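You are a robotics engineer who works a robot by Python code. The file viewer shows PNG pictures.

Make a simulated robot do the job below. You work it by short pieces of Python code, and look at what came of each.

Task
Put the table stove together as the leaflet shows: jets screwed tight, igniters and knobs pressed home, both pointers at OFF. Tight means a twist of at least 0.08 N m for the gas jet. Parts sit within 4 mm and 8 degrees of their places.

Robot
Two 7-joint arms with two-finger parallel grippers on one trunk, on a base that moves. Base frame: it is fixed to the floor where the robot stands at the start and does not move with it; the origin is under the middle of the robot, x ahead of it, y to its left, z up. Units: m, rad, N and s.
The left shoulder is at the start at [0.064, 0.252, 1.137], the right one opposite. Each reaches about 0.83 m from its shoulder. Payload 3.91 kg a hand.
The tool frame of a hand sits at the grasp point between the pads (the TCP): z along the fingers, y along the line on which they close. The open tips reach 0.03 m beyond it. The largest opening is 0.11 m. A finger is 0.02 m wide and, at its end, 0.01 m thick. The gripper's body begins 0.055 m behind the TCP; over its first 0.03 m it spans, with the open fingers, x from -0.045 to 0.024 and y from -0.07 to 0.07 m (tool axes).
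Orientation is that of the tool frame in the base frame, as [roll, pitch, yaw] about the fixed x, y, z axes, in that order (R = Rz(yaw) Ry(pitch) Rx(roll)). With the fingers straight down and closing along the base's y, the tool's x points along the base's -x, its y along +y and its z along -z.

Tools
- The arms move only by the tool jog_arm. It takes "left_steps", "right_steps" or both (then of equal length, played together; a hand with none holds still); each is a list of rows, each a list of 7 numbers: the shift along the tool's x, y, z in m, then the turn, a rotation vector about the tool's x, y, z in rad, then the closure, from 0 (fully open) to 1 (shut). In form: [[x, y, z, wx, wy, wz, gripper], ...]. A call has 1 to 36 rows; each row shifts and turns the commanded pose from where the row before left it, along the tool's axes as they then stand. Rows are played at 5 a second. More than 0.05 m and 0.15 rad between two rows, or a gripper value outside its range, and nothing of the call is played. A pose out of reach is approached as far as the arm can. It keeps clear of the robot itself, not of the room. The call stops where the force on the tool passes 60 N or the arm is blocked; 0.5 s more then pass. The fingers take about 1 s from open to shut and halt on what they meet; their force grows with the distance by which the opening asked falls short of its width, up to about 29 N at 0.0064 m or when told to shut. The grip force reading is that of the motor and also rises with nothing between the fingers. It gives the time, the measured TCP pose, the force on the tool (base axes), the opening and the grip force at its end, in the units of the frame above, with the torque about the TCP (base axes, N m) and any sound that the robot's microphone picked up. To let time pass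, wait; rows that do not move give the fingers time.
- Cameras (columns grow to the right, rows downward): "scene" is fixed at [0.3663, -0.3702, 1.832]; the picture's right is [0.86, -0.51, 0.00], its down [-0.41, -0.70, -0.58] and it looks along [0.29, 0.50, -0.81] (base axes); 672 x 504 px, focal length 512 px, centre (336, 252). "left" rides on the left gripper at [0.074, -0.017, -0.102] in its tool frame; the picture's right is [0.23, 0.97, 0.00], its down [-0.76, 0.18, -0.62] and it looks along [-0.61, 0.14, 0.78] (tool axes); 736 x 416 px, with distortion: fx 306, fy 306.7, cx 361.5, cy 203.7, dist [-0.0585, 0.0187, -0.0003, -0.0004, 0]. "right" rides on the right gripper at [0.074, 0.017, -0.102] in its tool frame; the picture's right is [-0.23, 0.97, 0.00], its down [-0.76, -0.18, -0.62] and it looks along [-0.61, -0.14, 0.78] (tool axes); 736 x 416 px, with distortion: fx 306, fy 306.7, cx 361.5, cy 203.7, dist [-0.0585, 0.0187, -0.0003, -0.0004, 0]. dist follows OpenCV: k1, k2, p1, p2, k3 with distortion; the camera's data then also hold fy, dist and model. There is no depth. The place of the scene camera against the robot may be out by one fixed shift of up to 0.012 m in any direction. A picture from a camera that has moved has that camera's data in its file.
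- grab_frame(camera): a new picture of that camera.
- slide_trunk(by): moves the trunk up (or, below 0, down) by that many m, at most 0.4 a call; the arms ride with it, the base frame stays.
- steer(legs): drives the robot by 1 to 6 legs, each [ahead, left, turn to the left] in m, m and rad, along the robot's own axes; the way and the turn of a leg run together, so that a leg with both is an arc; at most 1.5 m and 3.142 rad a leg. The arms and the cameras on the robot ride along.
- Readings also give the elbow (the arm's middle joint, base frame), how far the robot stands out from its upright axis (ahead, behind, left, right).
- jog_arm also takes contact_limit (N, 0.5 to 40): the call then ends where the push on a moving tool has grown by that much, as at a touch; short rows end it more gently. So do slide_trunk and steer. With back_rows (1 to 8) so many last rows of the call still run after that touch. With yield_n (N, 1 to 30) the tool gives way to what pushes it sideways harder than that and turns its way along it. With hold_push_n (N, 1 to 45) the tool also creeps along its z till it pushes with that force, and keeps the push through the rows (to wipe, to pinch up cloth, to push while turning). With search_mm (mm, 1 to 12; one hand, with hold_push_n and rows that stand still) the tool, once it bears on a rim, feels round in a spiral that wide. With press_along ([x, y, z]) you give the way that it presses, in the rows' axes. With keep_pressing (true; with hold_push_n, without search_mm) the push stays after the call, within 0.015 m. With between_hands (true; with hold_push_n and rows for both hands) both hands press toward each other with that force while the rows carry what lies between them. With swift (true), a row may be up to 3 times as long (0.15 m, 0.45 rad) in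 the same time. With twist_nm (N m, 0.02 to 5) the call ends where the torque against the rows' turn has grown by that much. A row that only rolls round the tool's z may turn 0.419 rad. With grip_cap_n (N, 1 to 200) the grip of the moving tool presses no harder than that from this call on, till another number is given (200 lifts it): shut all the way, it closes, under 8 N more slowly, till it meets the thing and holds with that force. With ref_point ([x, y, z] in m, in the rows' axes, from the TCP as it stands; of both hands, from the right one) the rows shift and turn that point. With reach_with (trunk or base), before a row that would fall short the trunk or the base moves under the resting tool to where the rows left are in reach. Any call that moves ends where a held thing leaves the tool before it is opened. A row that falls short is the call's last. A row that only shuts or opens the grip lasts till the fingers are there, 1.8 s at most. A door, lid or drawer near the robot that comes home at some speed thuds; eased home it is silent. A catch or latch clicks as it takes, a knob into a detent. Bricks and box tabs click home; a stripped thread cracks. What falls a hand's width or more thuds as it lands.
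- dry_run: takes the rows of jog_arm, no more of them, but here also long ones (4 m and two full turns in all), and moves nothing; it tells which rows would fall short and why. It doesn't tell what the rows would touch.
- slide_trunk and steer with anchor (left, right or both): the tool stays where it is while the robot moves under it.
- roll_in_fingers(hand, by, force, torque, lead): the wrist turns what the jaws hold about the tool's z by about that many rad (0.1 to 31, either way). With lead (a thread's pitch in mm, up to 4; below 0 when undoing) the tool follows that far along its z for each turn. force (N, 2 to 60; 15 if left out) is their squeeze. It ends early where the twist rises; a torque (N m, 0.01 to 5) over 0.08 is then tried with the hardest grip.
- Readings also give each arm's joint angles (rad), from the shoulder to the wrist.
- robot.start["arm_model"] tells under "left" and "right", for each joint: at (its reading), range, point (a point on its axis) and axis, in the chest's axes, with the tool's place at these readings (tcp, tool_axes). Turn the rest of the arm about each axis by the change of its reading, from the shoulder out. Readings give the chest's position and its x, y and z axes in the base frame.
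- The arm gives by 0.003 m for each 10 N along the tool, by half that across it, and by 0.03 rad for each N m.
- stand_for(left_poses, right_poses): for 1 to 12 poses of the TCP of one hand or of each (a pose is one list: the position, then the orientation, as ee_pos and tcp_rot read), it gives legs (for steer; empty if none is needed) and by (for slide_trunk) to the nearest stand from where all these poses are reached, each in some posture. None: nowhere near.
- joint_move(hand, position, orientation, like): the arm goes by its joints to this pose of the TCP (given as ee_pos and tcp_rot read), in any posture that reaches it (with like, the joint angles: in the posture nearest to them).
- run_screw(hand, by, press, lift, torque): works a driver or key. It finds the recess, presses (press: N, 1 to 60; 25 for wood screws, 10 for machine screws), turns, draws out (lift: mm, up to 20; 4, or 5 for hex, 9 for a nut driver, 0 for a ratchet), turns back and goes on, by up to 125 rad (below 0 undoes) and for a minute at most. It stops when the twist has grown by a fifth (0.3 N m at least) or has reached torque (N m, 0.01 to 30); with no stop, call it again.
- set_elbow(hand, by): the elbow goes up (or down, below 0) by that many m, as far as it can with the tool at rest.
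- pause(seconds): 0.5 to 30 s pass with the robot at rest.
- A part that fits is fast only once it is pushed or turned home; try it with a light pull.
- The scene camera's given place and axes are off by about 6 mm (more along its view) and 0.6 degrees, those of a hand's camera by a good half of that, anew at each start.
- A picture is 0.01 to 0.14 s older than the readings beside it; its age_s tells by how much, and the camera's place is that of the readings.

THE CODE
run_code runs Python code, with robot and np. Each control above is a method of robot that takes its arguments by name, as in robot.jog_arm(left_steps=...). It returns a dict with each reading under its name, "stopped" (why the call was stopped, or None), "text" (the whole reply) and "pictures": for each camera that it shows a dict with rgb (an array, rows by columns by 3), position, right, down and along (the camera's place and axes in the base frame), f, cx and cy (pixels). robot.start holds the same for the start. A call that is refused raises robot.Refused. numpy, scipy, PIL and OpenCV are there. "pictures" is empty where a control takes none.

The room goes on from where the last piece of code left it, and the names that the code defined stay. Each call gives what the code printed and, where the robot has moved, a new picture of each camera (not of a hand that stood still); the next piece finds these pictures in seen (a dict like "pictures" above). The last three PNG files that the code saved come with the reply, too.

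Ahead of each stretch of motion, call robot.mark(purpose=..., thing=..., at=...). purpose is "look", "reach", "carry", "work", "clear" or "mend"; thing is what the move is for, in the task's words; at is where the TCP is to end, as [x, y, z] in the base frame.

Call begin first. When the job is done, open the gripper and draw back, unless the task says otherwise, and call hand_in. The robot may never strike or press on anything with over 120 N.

Request:
begin()

```text
The code runs in /workdir/runs/start0.
time_s: 0.0
left_ee_pos: [0.4432, 0.2827, 1.2369]
left_tcp_rot: [3.141, 0.0, -3.141]
left_ft_force: [-0.2, -0.2, 0.3]
left_ft_torque: [0.02, 0.02, -0.04]
left_gripper_width: 0.11
left_grasp_force: 0.0
left_joint angles: [0.068, 2.445, 0.796, 1.651, 2.374, -1.663, 0.644]
left_elbow: [0.1897, 0.4488, 1.3766]
right_ee_pos: [0.2907, -0.0653, 1.1683]
right_tcp_rot: [3.14, 0.002, 3.141]
right_ft_force: [-0.3, 0.5, -0.8]
right_ft_torque: [-0.01, 0.01, -0.01]
right_gripper_width: 0.1097
right_grasp_force: 0.1
right_joint angles: [2.225, 0.29, -0.967, 2.11, -1.035, 2.011, -1.143]
right_elbow: [0.3812, -0.3209, 1.2157]
trunk travel left (down, up): [-0.4, 0.114]
robot x, y, heading: [-0.0021, -0.0004, -0.001]
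stands out: [0.495, 0.291, 0.53, 0.395]
chest position: [0.0454, 0.0002, 1.1456]
chest axes: [[0.8926, 0.0, -0.4508], [0.0, 1.0, 0.0], [0.4508, 0.0, 0.8926]]
at 0 s; pictures: scene, right, left
```

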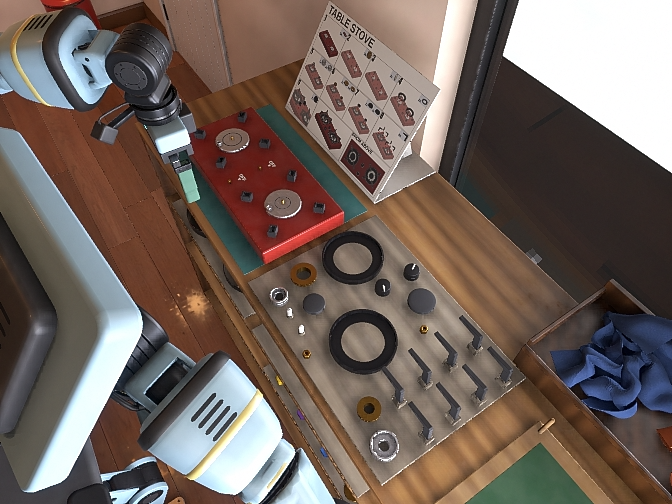

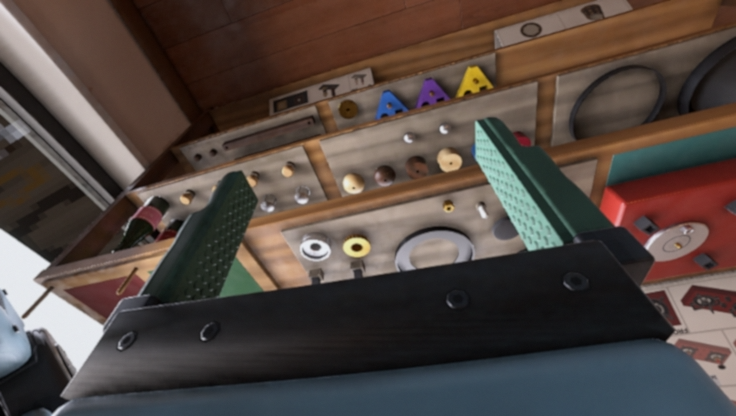

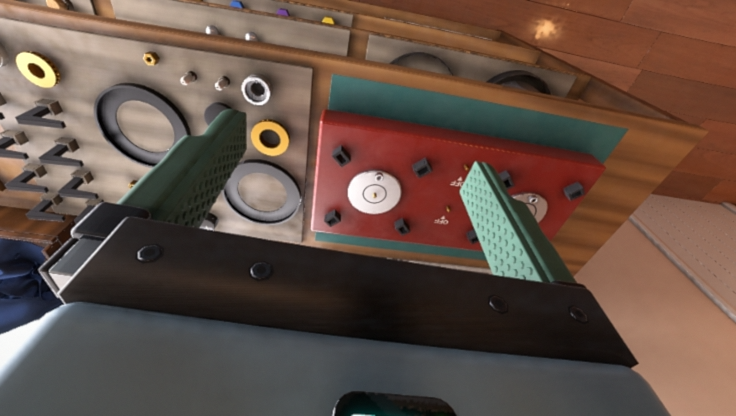

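```python
from PIL import Image
import cv2
S=robot.start
print(S.keys())
P=S['pictures']
for k,v in P.items():
    print(k,{a:(b if a!='rgb' else b.shape) for a,b in v.items()})
im=P['scene']['rgb']
def crop(im,x0,y0,x1,y1,s,name):
    c=cv2.resize(np.ascontiguousarray(im[y0:y1,x0:x1]),None,fx=s,fy=s,interpolation=cv2.INTER_CUBIC)
    Image.fromarray(c).save(name)
crop(im,275,0,450,210,5,'a.png')
crop(im,180,95,370,280,5,'b.png')
crop(im,245,215,530,490,4,'c.png')
print(S['arm_model'])
```

```text
dict_keys(['stopped', 'text', 'time_s', 'left_ee_pos', 'left_tcp_rot', 'left_ft_force', 'left_ft_torque', 'left_gripper_width', 'left_grasp_force', 'left_joint angles', 'left_elbow', 'right_ee_pos', 'right_tcp_rot', 'right_ft_force', 'right_ft_torque', 'right_gripper_width', 'right_grasp_force', 'right_joint angles', 'right_elbow', 'trunk travel left (down, up)', 'robot x, y, heading', 'stands out', 'chest position', 'chest axes', 'pictures', 'arm_model'])
scene {'position': array([ 0.3663, -0.3702,  1.832 ]), 'right': array([ 0.8628, -0.5055,  0.    ]), 'down': array([-0.4107, -0.701 , -0.583 ]), 'along': array([ 0.2947,  0.503 , -0.8125]), 'f': 511.7, 'cx': 336.0, 'cy': 252.0, 'age_s': 0.08, 'rgb': (504, 672, 3)}
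right {'position': array([ 0.2177, -0.0479,  1.2711]), 'right': array([0.2275, 0.9738, 0.0013]), 'down': array([ 0.7614, -0.1787,  0.6232]), 'along': array([ 0.607 , -0.1407, -0.7821]), 'f': 306.0, 'cx': 361.5, 'cy': 203.7, 'fy': 306.7, 'dist': array([-0.0585,  0.0187, -0.0003, -0.0004,  0.    ]), 'model': 'radial', 'age_s': 0.027, 'rgb': (416, 736, 3)}
left {'position': array([0.3705, 0.265 , 1.3369]), 'right': array([-0.2271,  0.9738, -0.0012]), 'down': array([0.7619, 0.1784, 0.6226]), 'along': array([ 0.6066,  0.1405, -0.7825]), 'f': 306.0, 'cx': 361.5, 'cy': 203.7, 'fy': 306.7, 'dist': array([-0.0585,  0.0187, -0.0003, -0.0004,  0.    ]), 'model': 'radial', 'age_s': 0.028, 'rgb': (416, 736, 3)}
{'left': {'at': [0.06772, 2.44556, 0.79657, 1.65056, 2.37365, -1.664, 0.6442], 'range': [[-1.15192, 2.96706], [-0.40143, 2.56563], [-2.56563, 2.56563], [0.03491, 2.51327], [-2.86234, 2.86234], [-2.00713, 2.00713], [-3.00197, 3.00197]], 'point': [[0.02, 0.182, 0.0], [0.02, 0.252, 0.0], [0.0148, 0.316, 0.0764], [0.0227, 0.4489, 0.2699], [0.0885, 0.408, 0.3375], [0.2282, 0.2831, 0.4298], [0.253, 0.2831, 0.3807]], 'axis': [[0.0, -1.0, 0.0], [0.9977, 0.0, 0.0676], [0.0519, -0.6411, -0.7657], [0.7436, 0.5366, -0.3989], [-0.6686, 0.598, -0.442], [-0.5359, -0.7996, -0.2711], [-0.451, -0.0003, 0.8925]], 'slides': [False, False, False, False, False, False, False], 'tcp': [0.3139, 0.2831, 0.2603], 'tool_axes': [[-0.8925, -0.0001, -0.451], [-0.0002, 1.0, 0.0002], [0.451, 0.0003, -0.8925]]}, 'right': {'at': [2.22564, 0.28903, -0.96656, 2.10975, -1.03585, 2.00992, -1.14249], 'range': [[-1.15192, 2.96706], [-0.40143, 2.56563], [-2.56563, 2.56563], [0.03491, 2.51327], [-2.86234, 2.86234], [-2.00713, 2.00713], [-3.00197, 3.00197]], 'point': [[0.02, -0.182, 0.0], [0.02, -0.252, 0.0], [0.0959, -0.2805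, 0.0583], [0.2682, -0.3232, 0.2121], [0.2335, -0.2375, 0.2569], [0.1233, -0.0655, 0.3007], [0.1481, -0.0655, 0.2516]], 'axis': [[0.0, -1.0, 0.0], [0.609, 0.0, -0.7931], [0.7602, -0.2851, 0.5838], [-0.6297, -0.5446, 0.554], [-0.5275, 0.8233, 0.2097], [-0.8117, -0.4155, -0.4106], [0.4514, 0.0001, -0.8923]], 'slides': [False, False, False, False, False, False, False], 'tcp': [0.209, -0.0655, 0.1311], 'tool_axes': [[-0.8923, -0.0002, -0.4514], [-0.0002, 1.0, 0.0], [0.4514, 0.0001, -0.8923]]}}
at 0 s; pictures: a.png, b.png, c.png
```

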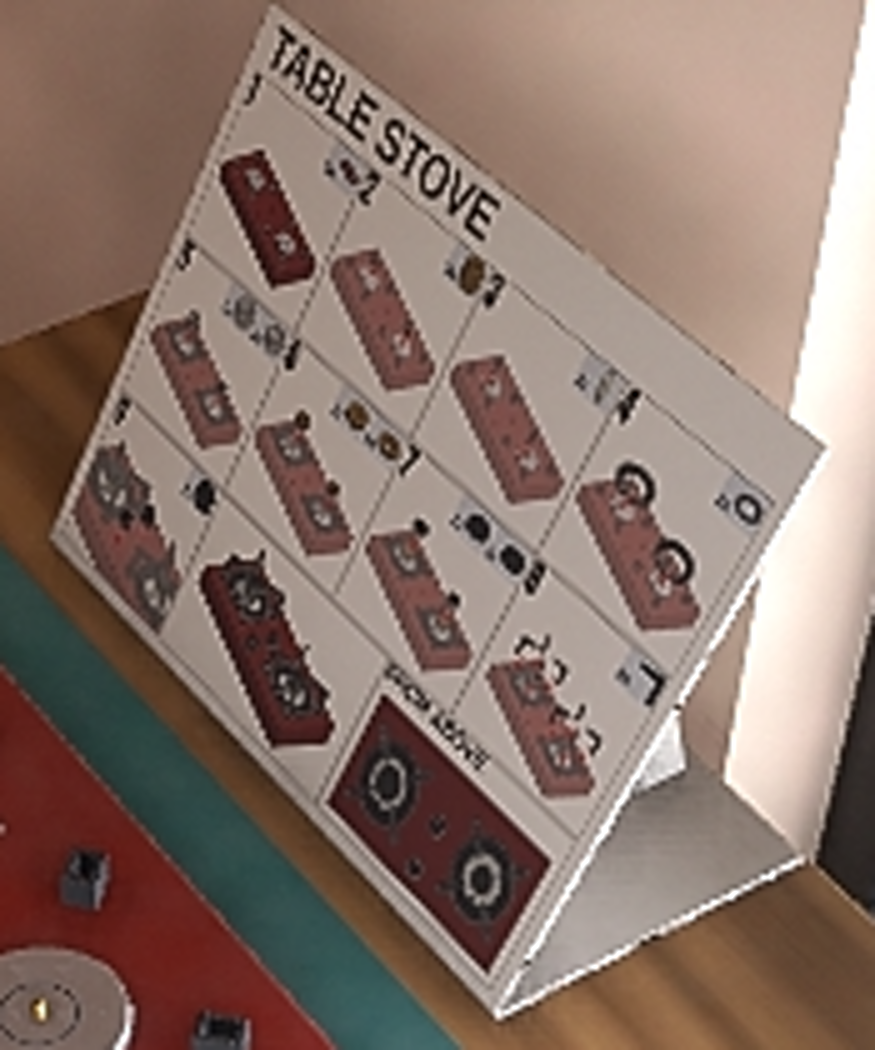

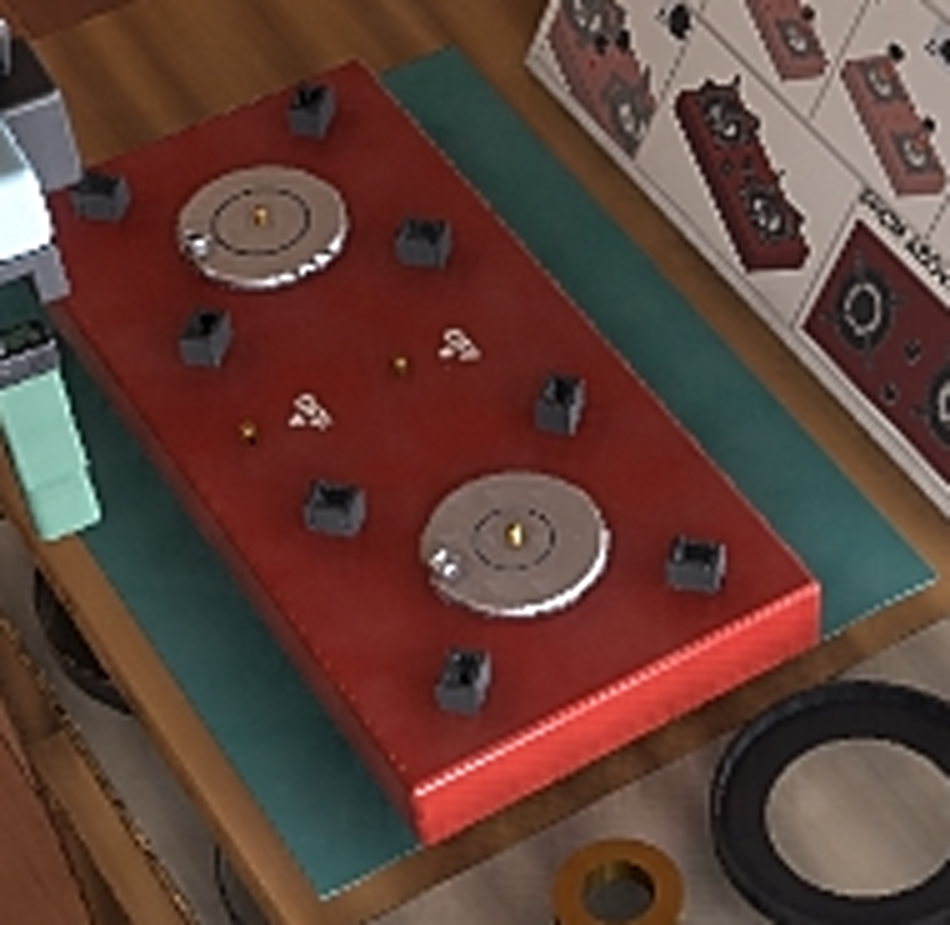

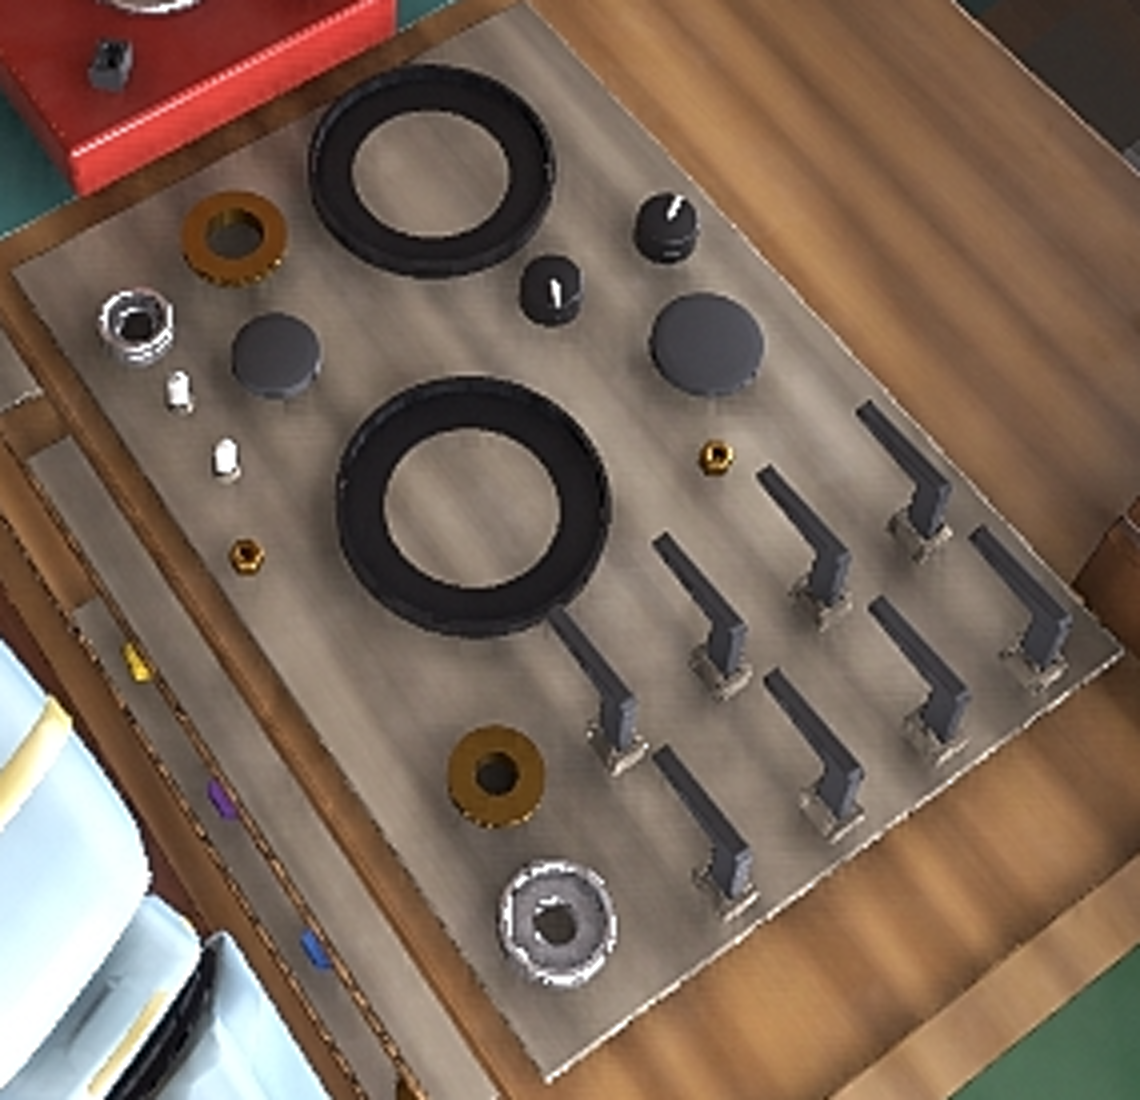

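```python
frames=[robot.grab_frame(camera='scene') for i in range(4)]
print(frames[0].keys())
ims=[f['pictures']['scene']['rgb'].astype(float) for f in frames]
print([np.abs(i-ims[0]).mean() for i in ims])
sc=np.mean(ims,0).astype(np.uint8)
src=np.float32([[275+272/5,1],[275+828/5,447/5],[275+497/5,1018/5],[275+52/5,540/5]])-0.4
W,H=1400,1050
M=cv2.getPerspectiveTransform(src,np.float32([[0,0],[W,0],[W,H],[0,H]]))
Image.fromarray(cv2.warpPerspective(sc,M,(W,H),flags=cv2.INTER_LANCZOS4)).save('a.png')
crop(P['left']['rgb'],0,20,330,260,4,'b.png')
crop(P['left']['rgb'],300,70,640,280,4,'c.png')
```

```text
dict_keys(['stopped', 'text', 'taken', 'pictures'])
[np.float64(0.0), np.float64(0.8168816137566137), np.float64(0.8152488425925926), np.float64(0.8161729969765684)]
at 0 s; pictures: a.png, b.png, c.png
```

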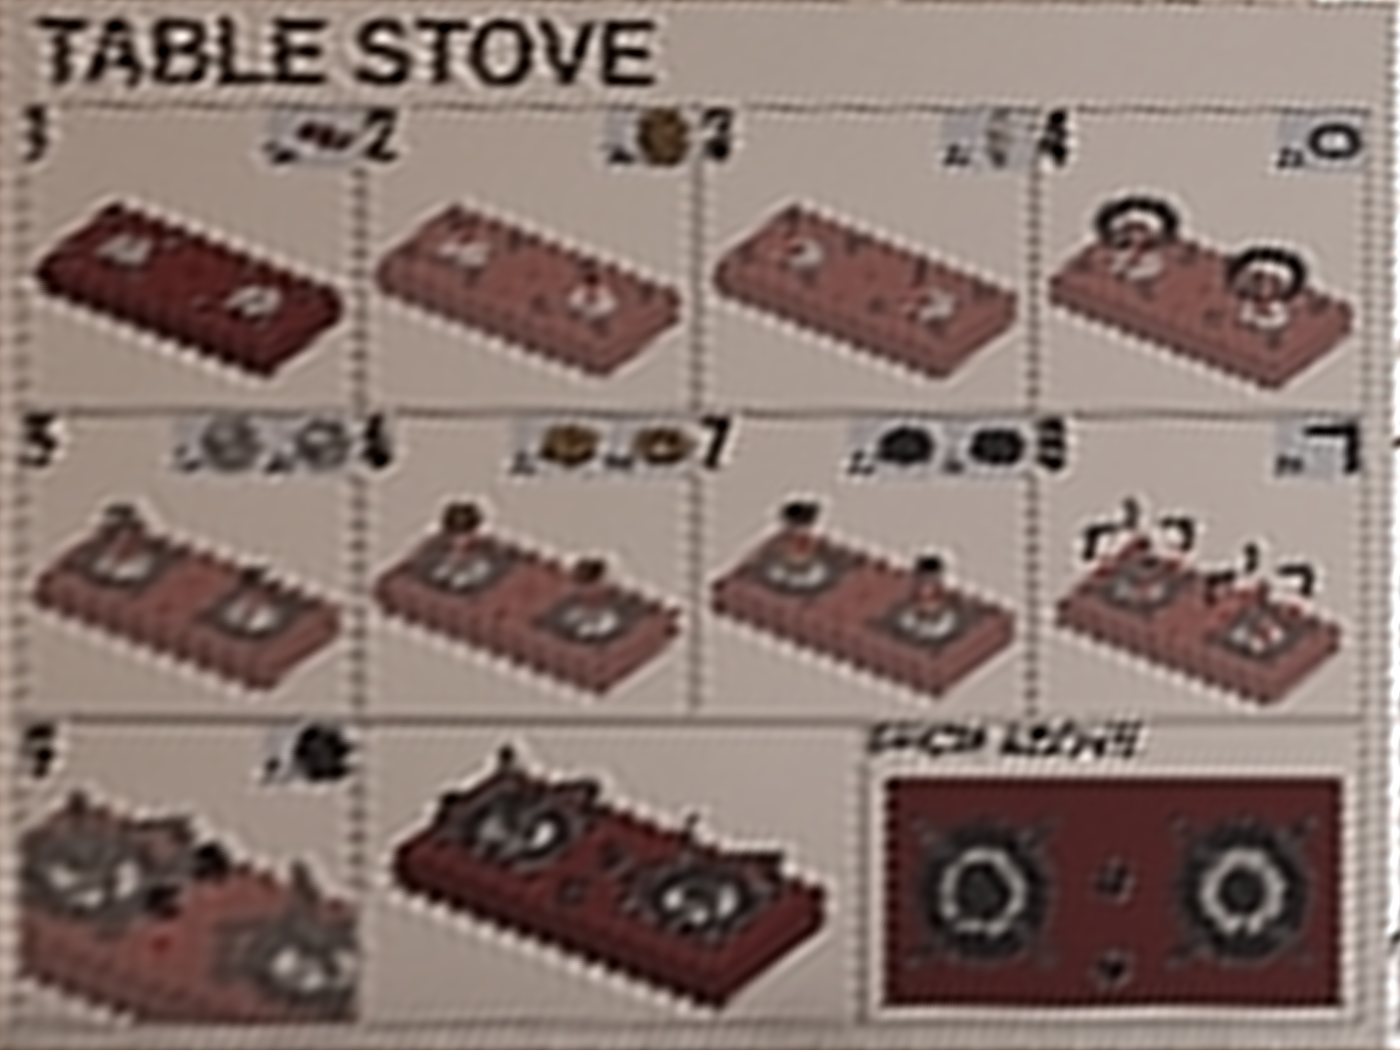

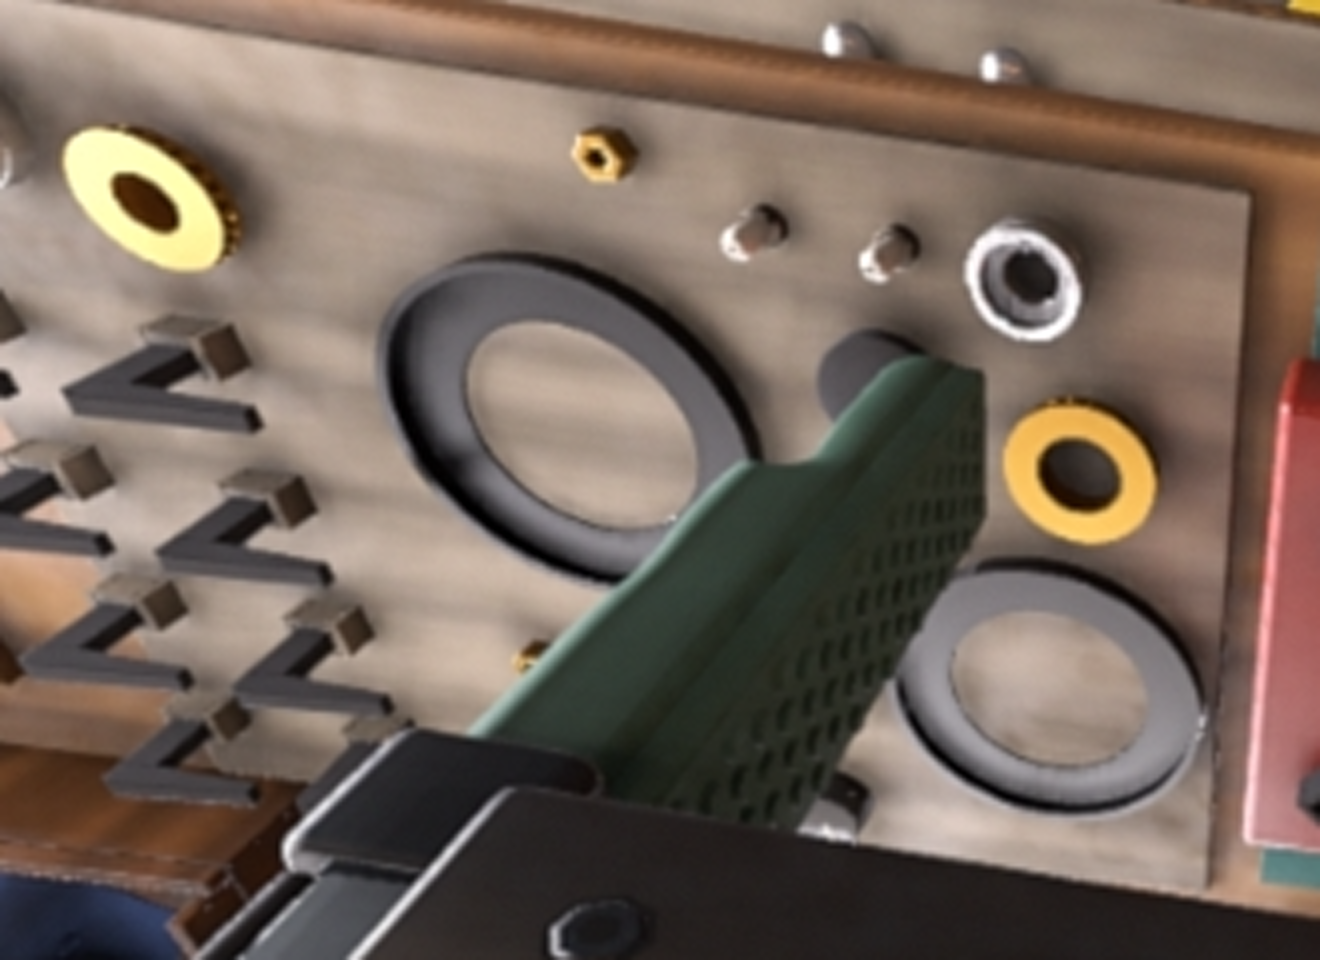

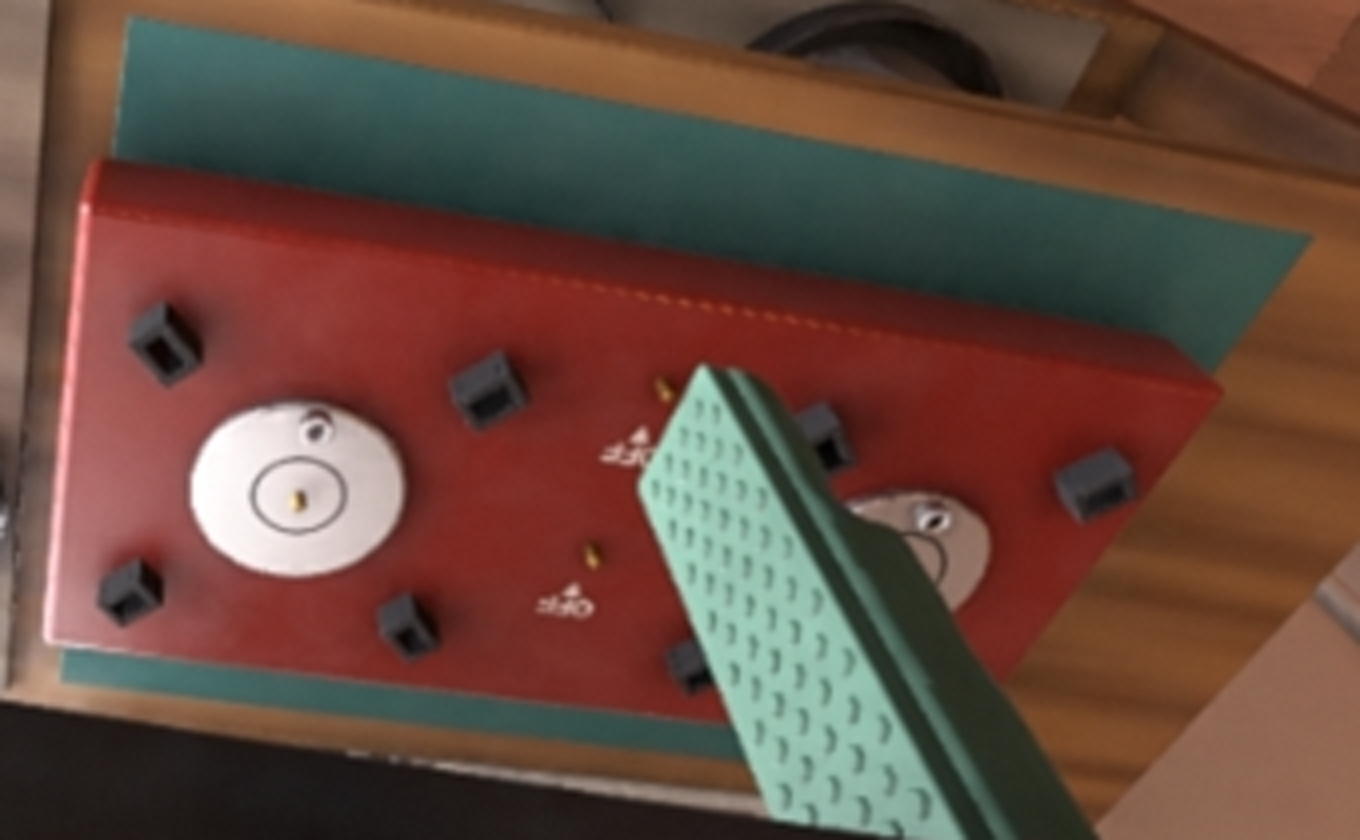

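```python
from scipy.spatial.transform import Rotation as Rot
from scipy.optimize import least_squares
np.set_printoptions(precision=4,suppress=True,linewidth=160)
def camR(c): return np.array([c['right'],c['down'],c['along']],float)
def ray(c,uv):
    fx=c['f'];fy=c.get('fy',fx)
    if 'dist' in c:
        K=np.array([[fx,0,c['cx']],[0,fy,c['cy']],[0,0,1]])
        p=cv2.undistortPointsIter(np.array([[uv]],float),K,np.array(c['dist'],float),None,None,(3,50,1e-9))[0,0]
    else: p=np.array([(uv[0]-c['cx'])/fx,(uv[1]-c['cy'])/fy])
    d=camR(c).T@np.array([p[0],p[1],1.]); return np.array(c['position'],float),d/np.linalg.norm(d)
def proj(c,X):
    X=np.asarray(X,float); q=(X-c['position'])@camR(c).T
    x=q[...,0]/q[...,2];y=q[...,1]/q[...,2]
    if 'dist' in c:
        k1,k2,p1,p2,k3=c['dist'];r2=x*x+y*y;g=1+k1*r2+k2*r2*r2+k3*r2**3
        x,y=x*g+2*p1*x*y+p2*(r2+2*x*x),y*g+p1*(r2+2*y*y)+2*p2*x*y
    return np.stack([c['f']*x+c['cx'],c.get('fy',c['f'])*y+c['cy']],-1)
def onz(c,uv,z):
    o,d=ray(c,uv); return o+d*(z-o[2])/d[2]
def tri(*obs):
    A=np.zeros((3,3));b=np.zeros(3);rs=[]
    for c,uv in obs:
        o,d=ray(c,uv);Mx=np.eye(3)-np.outer(d,d);A+=Mx;b+=Mx@o;rs.append((o,Mx))
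    X=np.linalg.solve(A,b); return X,[round(float(np.linalg.norm(Mx@(X-o))),4) for o,Mx in rs]
def cp(x0,y0,s,u,v): return (x0+(u+.5)/s-.5,y0+(v+.5)/s-.5)
sB=lambda u,v:(P['scene'],cp(180,95,5,u,v))
sC=lambda u,v:(P['scene'],cp(245,215,4,u,v))
lB=lambda u,v:(P['left'],cp(0,20,4,u,v))
lC=lambda u,v:(P['left'],cp(300,70,4,u,v))
pairs={'studR':(sB(515,534),lC(298,498)),'ignR':(sB(444,560),lC(316,432)),'ignL':(sB(197,241),lC(934,521)),
'spN':(sB(248,430),lC(661,385)),'spF':(sB(401,363),lC(591,551)),
'cornerNR':(sB(418,795),lC(88,207)),'cornerFR':(sB(818,588),lC(48,638)),
'matNR':(sB(322,898),lC(128,17)),'matFR':(sB(935,580),lC(62,683)),
'trayNL':(sC(12,270),lB(1250,195)),'trayFL':(sC(525,2),lB(1206,888)),
'jet1':(sC(247,552),lB(597,158)),'baseS':(sC(136,318),lB(1023,283)),'crownA':(sC(234,232),lB(1080,474)),'crownB':(sC(496,772),lB(145,200)),
'ringA':(sC(431,174),lB(1048,688)),'ringB':(sC(472,509),lB(583,425)),'ign1':(sC(178,378),lB(875,268)),'ign2':(sC(226,445),lB(736,247))}
for k,v in pairs.items(): print(k,*tri(*v))
crop(P['right']['rgb'],270,170,620,290,4,'a.png')
crop(P['right']['rgb'],590,150,736,300,6,'b.png')
```

```text
studR [0.6468 0.3504 0.957 ] [0.0043, 0.0043]
ignR [0.6106 0.3472 0.9643] [0.0039, 0.0039]
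ignL [0.6007 0.6067 0.9525] [0.0036, 0.0036]
spN [0.5664 0.4661 0.9605] [0.0058, 0.0058]
spF [0.6498 0.4767 0.9524] [0.0056, 0.0056]
cornerNR [0.5497 0.2512 0.9467] [0.0022, 0.0022]
cornerFR [0.7558 0.2646 0.943 ] [0.0034, 0.0034]
matNR [0.4983 0.2524 0.9047] [0.0028, 0.0028]
matFR [0.828  0.2747 0.8972] [0.002, 0.002]
trayNL [0.4955 0.2261 0.9107] [0.003, 0.003]
trayFL [0.8362 0.248  0.901 ] [0.0034, 0.0034]
jet1 [0.5256 0.0171 0.9202] [0.002, 0.002]
baseS [0.536  0.1568 0.9264] [0.0031, 0.0031]
crownA [0.6049 0.179  0.9236] [0.0035, 0.0035]
crownB [ 0.5712 -0.1339  0.9222] [0.0017, 0.0017]
ringA [0.7209 0.1669 0.9078] [0.0035, 0.0035]
ringB [ 0.6341 -0.0139  0.9073] [0.0026, 0.0026]
ign1 [0.5376 0.1108 0.9343] [0.0024, 0.0024]
ign2 [0.5406 0.0658 0.9339] [0.0026, 0.0026]
at 0 s; pictures: a.png, b.png
```

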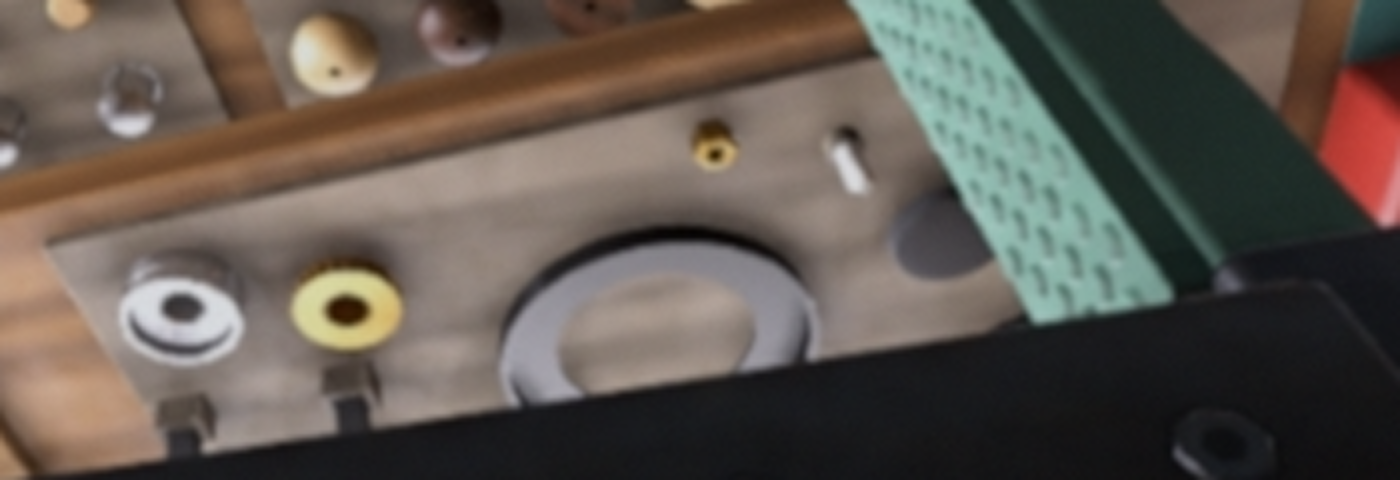

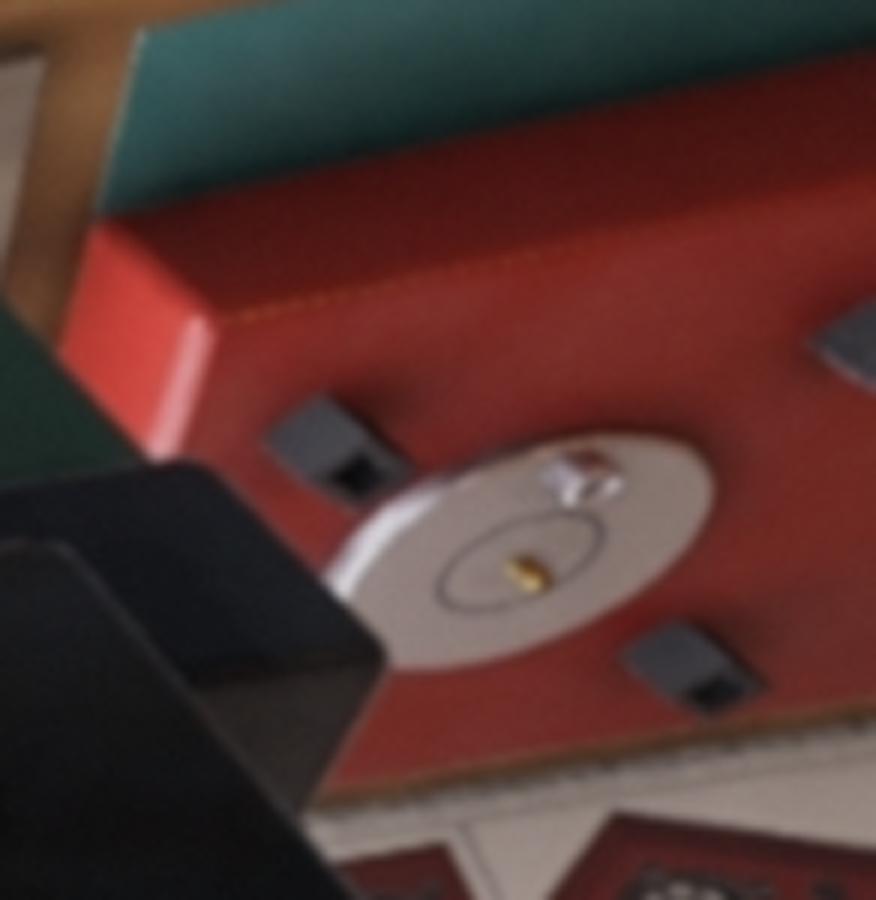

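```python
import time
print('yellowA',tri((P['right'],(473,80)),(P['scene'],(280,380))))
print('shelf edge',tri((P['right'],(445,129)),(P['left'],(250,37))))
rA=lambda u,v:(P['right'],cp(270,170,4,u,v))
rB=lambda u,v:(P['right'],cp(590,150,6,u,v))
print('LR jet1',tri(rA(715,152),lB(597,158)),'crownB',tri(rA(347,310),lB(145,200)),'studR',tri(rB(530,574),lC(298,498)),'corner',tri(rB(208,318),lC(88,207)))
for k,(u,v,z) in {'baseL':(557,922,.925),'capS':(276,353,.92),'capL':(707,343,.92),'jet2':(716,455,.92),'knob1':(551,283,.93),'knob2':(667,220,.93),
 's1':(622,705,.97),'s2':(733,632,.97),'s3':(836,558,.97),'s4':(938,488,.97),'s5':(738,857,.97),'s6':(848,775,.97),'s7':(955,697,.97),'s8':(1055,618,.97)}.items():
    print(k,onz(*sC(u,v),z))
for k,(u,v) in {'a':(313,100),'b':(100,185),'c':(424,232),'d':(207,325),'e':(562,392),'f':(335,497),'g':(697,553),'h':(465,668),'studL':(261,214)}.items():
    print(k,onz(*sB(u,v),.96))
D=[np.pi,0,np.pi]
def pz(x,y,z=0.95): return [x,y,z]+D
for nm,ps in {'jets':[pz(.526,.017,.92),pz(.647,.35),pz(.635,.61),pz(.76,-.05,.92)],'stove':[pz(.57,.67),pz(.7,.68),pz(.72,.29),pz(.58,.28)],
  'all':[pz(.57,.67),pz(.7,.68),pz(.8,-.2),pz(.55,-.2)]}.items():
    print(nm,'L',robot.stand_for(left_poses=ps)['text'])
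    print(nm,'R',robot.stand_for(right_poses=ps)['text'])
```

```text
yellowA (array([0.5051, 0.1727, 0.4811]), [0.003, 0.003])
shelf edge (array([0.5366, 0.0673, 0.6482]), [0.0028, 0.0028])
LR jet1 (array([0.5261, 0.0143, 0.9184]), [0.002, 0.002]) crownB (array([ 0.5726, -0.138 ,  0.9212]), [0.003, 0.003]) studR (array([0.6398, 0.3452, 0.9644]), [0.0028, 0.0028]) corner (array([0.5469, 0.2502, 0.9502]), [0.0012, 0.0012])
baseL [ 0.5599 -0.2023  0.925 ]
capS [0.5928 0.1069 0.92  ]
capL [0.7866 0.0002 0.92  ]
jet2 [ 0.7527 -0.0541  0.92  ]
knob1 [0.7334 0.0662 0.93  ]
knob2 [0.8079 0.0679 0.93  ]
s1 [ 0.625  -0.1487  0.97  ]
s2 [ 0.6864 -0.1461  0.97  ]
s3 [ 0.7478 -0.1411  0.97  ]
s4 [ 0.8102 -0.1372  0.97  ]
s5 [ 0.6296 -0.2268  0.97  ]
s6 [ 0.6905 -0.2226  0.97  ]
s7 [ 0.752 -0.219  0.97 ]
s8 [ 0.814  -0.2132  0.97  ]
a [0.6944 0.6719 0.96  ]
b [0.5746 0.6663 0.96  ]
c [0.7007 0.5523 0.96  ]
d [0.582  0.5461 0.96  ]
e [0.709 0.42  0.96 ]
f [0.5889 0.4134 0.96  ]
g [0.715  0.3005 0.96  ]
h [0.596 0.294 0.96 ]
studL [0.6361 0.6054 0.96  ]
jets L legs: [[0.15, 0.0, 0.0], [0.0, 0.0, -0.524]]
by: 0.0
jets R legs: [[0.15, 0.375, 0.0], [0.0, 0.0, 0.524]]
by: 0.0
stove L legs: [[0.15, 0.15, 0.0], [0.0, 0.0, -0.262]]
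by: 0.0
stove R legs: [[0.15, 0.525, 0.0], [0.0, 0.0, 0.524]]
by: 0.0
all L legs: [[0.15, 0.15, 0.0], [0.0, 0.0, -1.047]]
by: 0.0
all R legs: [[0.15, 0.3, 0.0], [0.0, 0.0, 1.047]]
by: 0.0
at 0 s; pictures: scene
```

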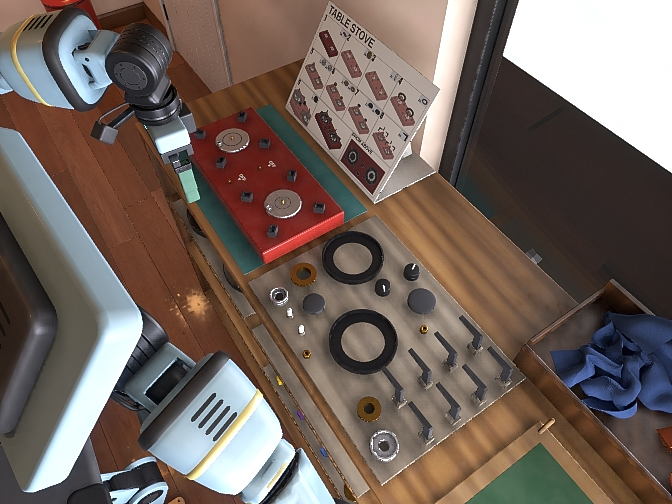

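```python
AM=S['arm_model']
def fk(side,q,full=False):
    m=AM[side];R=np.eye(3);t=np.zeros(3);pts=[];axs=[]
    for i in range(7):
        a=np.array(m['axis'][i]);a=a/np.linalg.norm(a);p=np.array(m['point'][i])
        pts.append(R@p+t);axs.append(R@a)
        Ri=cv2.Rodrigues(a*(q[i]-m['at'][i]))[0]
        t=R@(p-Ri@p)+t;R=R@Ri
    X=R@np.array(m['tcp'])+t;Rt=R@np.array(m['tool_axes']).T
    return (X,Rt,np.array(pts),np.array(axs)) if full else (X,Rt)
lo=np.array(AM['left']['range'])[:,0];hi=np.array(AM['left']['range'])[:,1]
q0=np.array(AM['left']['at'])
for j4 in [0.035,0.19,0.4,0.6,0.8,2.2,2.4,2.513]:
    q=q0.copy();q[3]=j4;X,Rt,pts,axs=fk('left',q,True);print(j4,np.linalg.norm(pts[5]-pts[1]))
print('wheel',onz(P['scene'],(125,480),0.08),onz(P['scene'],(165,495),0.08))
for uv in [(180,205),(245,322),(300,395),(380,503)]: print(onz(P['scene'],uv,0.905))
for uv in [(120,22),(330,53),(500,88),(700,125)]: print(onz(P['left'],uv,0.905))
print('leaflet',onz(*(P['scene'],(275+497/5,1018/5)),.905),onz(P['scene'],(275+52/5,540/5),.905))
```

```text
0.035 0.6409284227819781
0.19 0.6427869305014428
0.4 0.6391604874315895
0.6 0.6291704070877975
0.8 0.6129046002611764
2.2 0.3445189811311838
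2.4 0.288808359980966
2.513 0.25606522357868206
wheel [-0.0325  0.2819  0.08  ] [0.0629 0.1751 0.08  ]
[0.451  0.5111 0.905 ]
[0.4547 0.1462 0.905 ]
[ 0.4796 -0.0445  0.905 ]
[ 0.5076 -0.2726  0.905 ]
[ 0.4903 -0.0202  0.905 ]
[0.4697 0.2453 0.905 ]
[0.4588 0.4852 0.905 ]
[0.4334 0.8201 0.905 ]
leaflet [0.8538 0.2802 0.905 ] [0.8309 0.7024 0.905 ]
at 0 s; pictures: none, as the robot has not moved
```

```python
def Rz(a): return Rot.from_euler('z',a).as_matrix()
R0=np.diag([-1.,1,-1])
def Rtool(psi): return Rz(psi)@R0
def ik(side,X,R,qi,it=60):
    q=np.array(qi,float)
    for k in range(it):
        x,r,pts,axs=fk(side,q,True)
        e=np.r_[X-x,0.3*cv2.Rodrigues(R@r.T)[0].ravel()]
        if np.linalg.norm(e)<2e-4: return q
        J=np.vstack([np.cross(axs,x-pts).T,0.3*axs.T])
        dq=J.T@np.linalg.solve(J@J.T+1e-4*np.eye(6),e)
        q=np.clip(q+dq*min(1,0.4/np.abs(dq).max()),lo+0.03,hi-0.03)
    return None
CH=np.array(S['chest axes']).T;CP=np.array([0.0475,0.0006,1.1456])
def tochest(b,X,R):
    Rc=Rz(b[2])@CH;pc=np.array([b[0],b[1],0])+Rz(b[2])@CP
    return Rc.T@(np.array(X)-pc),Rc.T@R,Rc,pc
def test(b,pts):
    for nm,X,psi in pts:
        x,r,Rc,pc=tochest(b,X,Rtool(psi));q=ik('left',x,r,q0,150)
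        if q is None: print(nm,'none');continue
        el=pc+Rc@fk('left',q,True)[2][3]
        print(nm,q.round(2),'elbow',el.round(2))
test((0.08,0,-0.45),[('jet1',(.526,.016,.94),0),('jet2',(.753,-.054,.94),0),('baseS',(.536,.157,.94),0),('baseL',(.56,-.2,.94),0),('capL',(.787,0,.94),0),('bR',(.647,.35,.99),0),('bL',(.636,.606,.99),0)])
print()
test((0.11,0.06,-0.9),[('s8',(.814,-.19,.99),0),('s5',(.63,-.2,.99),0),('a',(.68,.657,1.03),0),('b',(.59,.65,1.03),0),('h',(.61,.31,1.03),0),('spN',(.566,.466,1),0),('knob1',(.733,.066,.95),0)])
```

```text
jet1 [-0.33  2.54  0.62  2.25  1.87 -0.89  1.67] elbow [0.52 0.26 1.32]
jet2 none
baseS [ 0.03  2.03  0.24  2.39  1.69 -1.11  1.4 ] elbow [0.46 0.42 1.26]
baseL none
capL none
bR [ 0.23  1.31  0.6   1.87  1.42 -1.98  0.61] elbow [0.4  0.49 1.06]
bL [-0.11  1.28  1.16  1.19  1.1  -1.98 -0.26] elbow [0.37 0.51 1.07]

s8 [-0.66  2.54  0.73  1.02  2.2  -1.32  1.08] elbow [0.65 0.06 1.24]
s5 [-0.44  2.54  0.74  1.72  2.09 -1.14  1.67] elbow [0.63 0.09 1.29]
a [ 1.66  1.46  1.52  0.94 -1.28 -1.88 -1.45] elbow [0.61 0.37 1.14]
b none
h [-0.88  0.72  1.83  2.33  1.73 -1.98  0.82] elbow [0.4  0.49 1.09]
spN [-0.86  0.37  1.82  2.09  1.53 -1.97  0.18] elbow [0.28 0.49 1.07]
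knob1 [ 0.52  1.75 -0.18  2.    1.69 -1.39  1.3 ] elbow [0.62 0.35 1.19]
at 0 s; pictures: none, as the robot has not moved
```

```python
def selfmotion(X,R,side='left'):
    # trace the self-motion curve without limits, return all q
    q=q0.copy()
    def conv(q):
        for k in range(100):
            x,r,pts,axs=fk(side,q,True)
            e=np.r_[X-x,0.3*cv2.Rodrigues(R@r.T)[0].ravel()]
            J=np.vstack([np.cross(axs,x-pts).T,0.3*axs.T])
            if np.linalg.norm(e)<3e-4: return q,J
            dq=J.T@np.linalg.solve(J@J.T+1e-4*np.eye(6),e)
            q=q+dq*min(1,0.3/np.abs(dq).max());q[3]=max(q[3],0.25)
        return None,None
    q,J=conv(q)
    if q is None: return []
    out=[];n0=None
    for k in range(110):
        n=np.linalg.svd(J)[2][-1]
        if n0 is not None and n@n0<0:n=-n
        n0=n;q,J=conv(q+0.12*n)
        if q is None:break
        qq=(q+np.pi)%(2*np.pi)-np.pi;out.append(qq)
    return out
def test(b,pts):
    for nm,X,psi in pts:
        x,r,Rc,pc=tochest(b,X,Rtool(psi));qs=selfmotion(x,r)
        if not qs: print(nm,'none');continue
        mg=[np.minimum(q-lo,hi-q)[:6].min() if q[5]<0 else -9 for q in qs];i=int(np.argmax(mg));q=qs[i]
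        el=pc+Rc@fk('left',q,True)[2][3]
        print(nm,'margin %.2f'%mg[i],'n ok',sum(m>0.03 for m in mg),q.round(2),'elbow',el.round(2))
A1=[('jet1',(.526,.016,.94),0),('jet2',(.753,-.054,.94),0),('baseS',(.536,.157,.94),0),('baseL',(.56,-.2,.94),0),('capL',(.787,0,.94),0),('bR',(.647,.35,.99),0),('bL',(.636,.606,.99),0),('bLup',(.636,.606,1.06),0)]
test((0.08,0,-0.45),A1)
print()
A2=[('s8',(.814,-.19,.99),0),('s5',(.63,-.2,.99),0),('a',(.68,.657,1.03),0),('b',(.59,.65,1.03),0),('h',(.61,.31,1.03),0),('spN',(.566,.466,1),0),('knob1',(.733,.066,.95),0)]
test((0.11,0.06,-0.9),A2)
```

```text
jet1 margin 0.27 n ok 12 [-0.73  2.28  1.12  2.25  1.66 -1.29  1.77] elbow [0.55 0.31 1.21]
jet2 margin -0.02 n ok 0 [-1.11  2.59  1.56  1.19  1.57 -1.56  1.08] elbow [0.58 0.2  1.13]
baseS margin 0.12 n ok 15 [-0.49  1.76  0.88  2.39  1.59 -1.44  1.42] elbow [0.46 0.45 1.17]
baseL margin -0.31 n ok 0 [-1.13  2.88  1.59  1.52  1.54 -1.58  1.7 ] elbow [0.57 0.11 1.13]
capL margin 0.06 n ok 9 [-1.09  2.51  1.52  1.12  1.6  -1.54  0.94] elbow [0.58 0.23 1.14]
bR margin 0.38 n ok 35 [ 2.55 -0.02  1.89  1.87 -2.01 -1.16 -1.23] elbow [0.52 0.09 1.29]
bL margin 0.58 n ok 42 [ 2.38  0.68  1.62  1.19 -1.91 -1.43 -1.39] elbow [0.55 0.31 1.21]
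bLup margin 0.46 n ok 18 [ 2.5   0.67  1.48  1.13 -1.98 -1.54 -1.36] elbow [0.54 0.31 1.25]

s8 margin 0.16 n ok 24 [-0.96  2.41  1.44  1.02  1.68 -1.59  1.18] elbow [0.67 0.08 1.17]
s5 margin 0.22 n ok 18 [-0.92  2.34  1.45  1.72  1.7  -1.56  1.81] elbow [0.67 0.11 1.18]
a margin -9.00 n ok 0 [0.84 1.43 2.12 0.94 2.09 1.98 1.74] elbow [0.61 0.38 1.11]
b margin -9.00 n ok 0 [0.05 1.11 2.45 1.29 2.61 2.33 1.71] elbow [0.54 0.41 1.03]
h margin -9.00 n ok 0 [0.76 0.72 1.31 2.33 2.04 3.01 1.57] elbow [0.58 0.26 0.92]
spN margin -9.00 n ok 0 [0.43 0.75 1.9  2.09 2.59 2.77 1.71] elbow [0.53 0.33 0.91]
knob1 margin 0.51 n ok 25 [ 0.54  1.74 -0.18  2.    1.68 -1.4   1.3 ] elbow [0.62 0.35 1.19]
at 0 s; pictures: none, as the robot has not moved
```

```python
wrap=lambda a:(a+np.pi)%(2*np.pi)-np.pi
def test(b,pts,zmin=1.08):
    print('stand',b,'shoulder',(np.array([b[0],b[1],0])+Rz(b[2])@np.array([.066,.252,1.137])).round(3))
    for nm,X,psi in pts:
        x,r,Rc,pc=tochest(b,X,Rtool(psi));qs=selfmotion(x,r)
        if not qs: print(nm,'none');continue
        c=[]
        for q in qs:
            q=q.copy()
            if q[5]>0: q[4]=wrap(q[4]+np.pi);q[5]=-q[5];q[6]=wrap(q[6]+np.pi)
            el=pc+Rc@fk('left',q,True)[2][3]
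            if el[2]<zmin: continue
            q2=q.copy();q2[0]=wrap(q[0]+np.pi);q2[1]=-q[1];q2[2]=wrap(q[2]+np.pi)
            for u in (q,q2): c.append((np.minimum(u-lo,hi-u)[:6].min(),u,el))
        if not c: print(nm,'low');continue
        c.sort(key=lambda t:-t[0]);m,q,el=c[0]
        print(' ',nm,'margin %.2f'%m,'n ok',sum(t[0]>0.03 for t in c),q.round(2),'elbow',el.round(2))
test((0.03,0.08,-0.85),A1)
test((0.12,0.05,-0.85),A2)
```

```text
stand (0.03, 0.08, -0.85) shoulder [0.263 0.197 1.137]
  jet1 margin 0.22 n ok 30 [-0.49  1.89  0.85  2.29  1.63 -1.36  1.82] elbow [0.57 0.31 1.19]
  jet2 margin 0.36 n ok 29 [-0.79  2.21  1.03  1.27  1.84 -1.35  1.11] elbow [0.59 0.2  1.19]
  baseS margin 0.07 n ok 34 [ 0.05 -0.22 -0.68  2.44 -2.75 -0.26 -0.23] elbow [0.43 0.14 1.42]
  baseL margin 0.25 n ok 27 [ 2.    2.32  1.53  1.57 -1.54 -1.58  0.11] elbow [ 0.26 -0.14  1.13]
  capL margin 0.41 n ok 26 [-0.7   2.15  0.87  1.21  1.91 -1.32  0.95] elbow [0.59 0.23 1.2 ]
  bR margin 0.59 n ok 35 [ 2.34  0.3   1.57  1.93 -1.81 -1.39 -1.36] elbow [0.55 0.06 1.23]
  bL margin 0.51 n ok 26 [ 2.46  1.05  1.36  1.25 -1.82 -1.49 -1.46] elbow [0.57 0.3  1.2 ]
  bLup margin 0.38 n ok 25 [ 2.59  1.03  1.13  1.18 -1.84 -1.63 -1.44] elbow [0.57 0.31 1.22]
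stand (0.12, 0.05, -0.85) shoulder [0.353 0.167 1.137]
  s8 margin 0.11 n ok 19 [-1.01  2.45  1.53  1.04  1.62 -1.63  1.2 ] elbow [0.68 0.09 1.16]
  s5 margin 0.32 n ok 33 [ 2.16  2.25  1.6   1.73 -1.65 -1.62  0.02] elbow [ 0.32 -0.16  1.16]
  a margin 0.32 n ok 41 [ 2.64  1.32  0.95  0.97 -1.67 -1.68 -1.49] elbow [0.63 0.36 1.18]
  b margin 0.35 n ok 20 [ 2.61  1.29  0.96  1.31 -1.71 -1.66 -1.8 ] elbow [0.63 0.35 1.19]
  h margin 0.17 n ok 47 [ 2.02  0.29  1.25  2.34 -1.79 -1.81 -1.8 ] elbow [0.65 0.01 1.14]
  spN margin 0.41 n ok 36 [ 2.26  0.78  1.34  2.1  -1.74 -1.55 -2.05] elbow [0.68 0.18 1.19]
  knob1 margin 0.50 n ok 17 [ 0.1   1.66  0.33  2.01  1.62 -1.49  1.32] elbow [0.63 0.36 1.16]
at 0 s; pictures: none, as the robot has not moved
```

```python
def test2(b,pts):
    print('stand',b,'shoulder',(np.array([b[0],b[1],0])+Rz(b[2])@np.array([.066,.252,1.137])).round(3))
    for nm,X,psi in pts:
        x,r,Rc,pc=tochest(b,X,Rtool(psi));qs=selfmotion(x,r)
        if not qs: print(nm,'none');continue
        c=[]
        for q in qs:
            q=q.copy()
            if q[5]>0: q[4]=wrap(q[4]+np.pi);q[5]=-q[5];q[6]=wrap(q[6]+np.pi)
            pts_=fk('left',q,True)[2]@Rc.T+pc
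            a=pts_[5]-pts_[1];a/=np.linalg.norm(a);up=np.array([0,0,1.])-a*a[2];up/=np.linalg.norm(up);lf=np.cross(up,a)
            e=pts_[3]-pts_[1];sw=np.degrees(np.arctan2(e@lf,e@up))
            if q[1]<0: q[0]=wrap(q[0]+np.pi);q[1]=-q[1];q[2]=wrap(q[2]+np.pi)
            if np.minimum(q-lo,hi-q)[:6].min()>0.03 and abs(sw)<110: c.append((int(sw),round(q[6],1)))
        c.sort()
        print(' ',nm,sorted(set(int(round(s/10)*10) for s,_ in c)),'J7',[c[0][1],c[len(c)//2][1],c[-1][1]] if c else '')
test2((0.03,0.08,-0.85),A1)
test2((0.12,0.05,-0.85),A2)
```

```text
stand (0.03, 0.08, -0.85) shoulder [0.263 0.197 1.137]
  jet1 [-110, -100, -90, -80, -70, -60, 60, 70, 80, 90] J7 [np.float64(-0.6), np.float64(1.8), np.float64(1.8)]
  jet2 [30, 40, 50, 60, 70, 80, 90] J7 [np.float64(0.9), np.float64(1.1), np.float64(1.1)]
  baseS [-90, -80, -70, -60, -50, -40, -30, -20] J7 [np.float64(-1.2), np.float64(-1.1), np.float64(-0.9)]
  baseL [-110, -100, -90, -80, -70, -60, -50, 70, 80, 90] J7 [np.float64(0.1), np.float64(0.2), np.float64(1.7)]
  capL [20, 30, 40, 50, 60, 70, 80, 90] J7 [np.float64(0.6), np.float64(0.9), np.float64(1.0)]
  bR [-110, -100, -90, -80, -70, -60, -50, -40, 100, 110] J7 [np.float64(-1.4), np.float64(-1.2), np.float64(0.6)]
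  bL [-110, -100, -90, -80, -70, -60, -50, 100, 110] J7 [np.float64(-1.5), np.float64(-1.4), np.float64(-0.2)]
  bLup [-110, -100, -90, -80, -70, -60] J7 [np.float64(-1.5), np.float64(-1.4), np.float64(-1.4)]
stand (0.12, 0.05, -0.85) shoulder [0.353 0.167 1.137]
  s8 [60, 70, 80, 90, 100] J7 [np.float64(1.1), np.float64(1.2), np.float64(1.2)]
  s5 [-110, -100, -90, -80, -70, -60, -50, 60, 70, 80, 90, 100] J7 [np.float64(0.0), np.float64(0.1), np.float64(1.8)]
  a [-110, -100, -90, -80, 110] J7 [np.float64(-1.5), np.float64(-1.5), np.float64(-0.5)]
  b [-110, -100, -90, -80, 100, 110] J7 [np.float64(-1.8), np.float64(-1.8), np.float64(-0.4)]
  h [-110, -100, -90, -80, -70, -60, -50, -40, 100, 110] J7 [np.float64(-1.8), np.float64(-1.6), np.float64(0.8)]
  spN [-110, -100, -90, -80, -70, -60, -50, 100, 110] J7 [np.float64(-2.1), np.float64(-2.0), np.float64(0.2)]
  knob1 [80, 90] J7 [np.float64(1.3), np.float64(1.3), np.float64(1.3)]
at 0 s; pictures: none, as the robot has not moved
```

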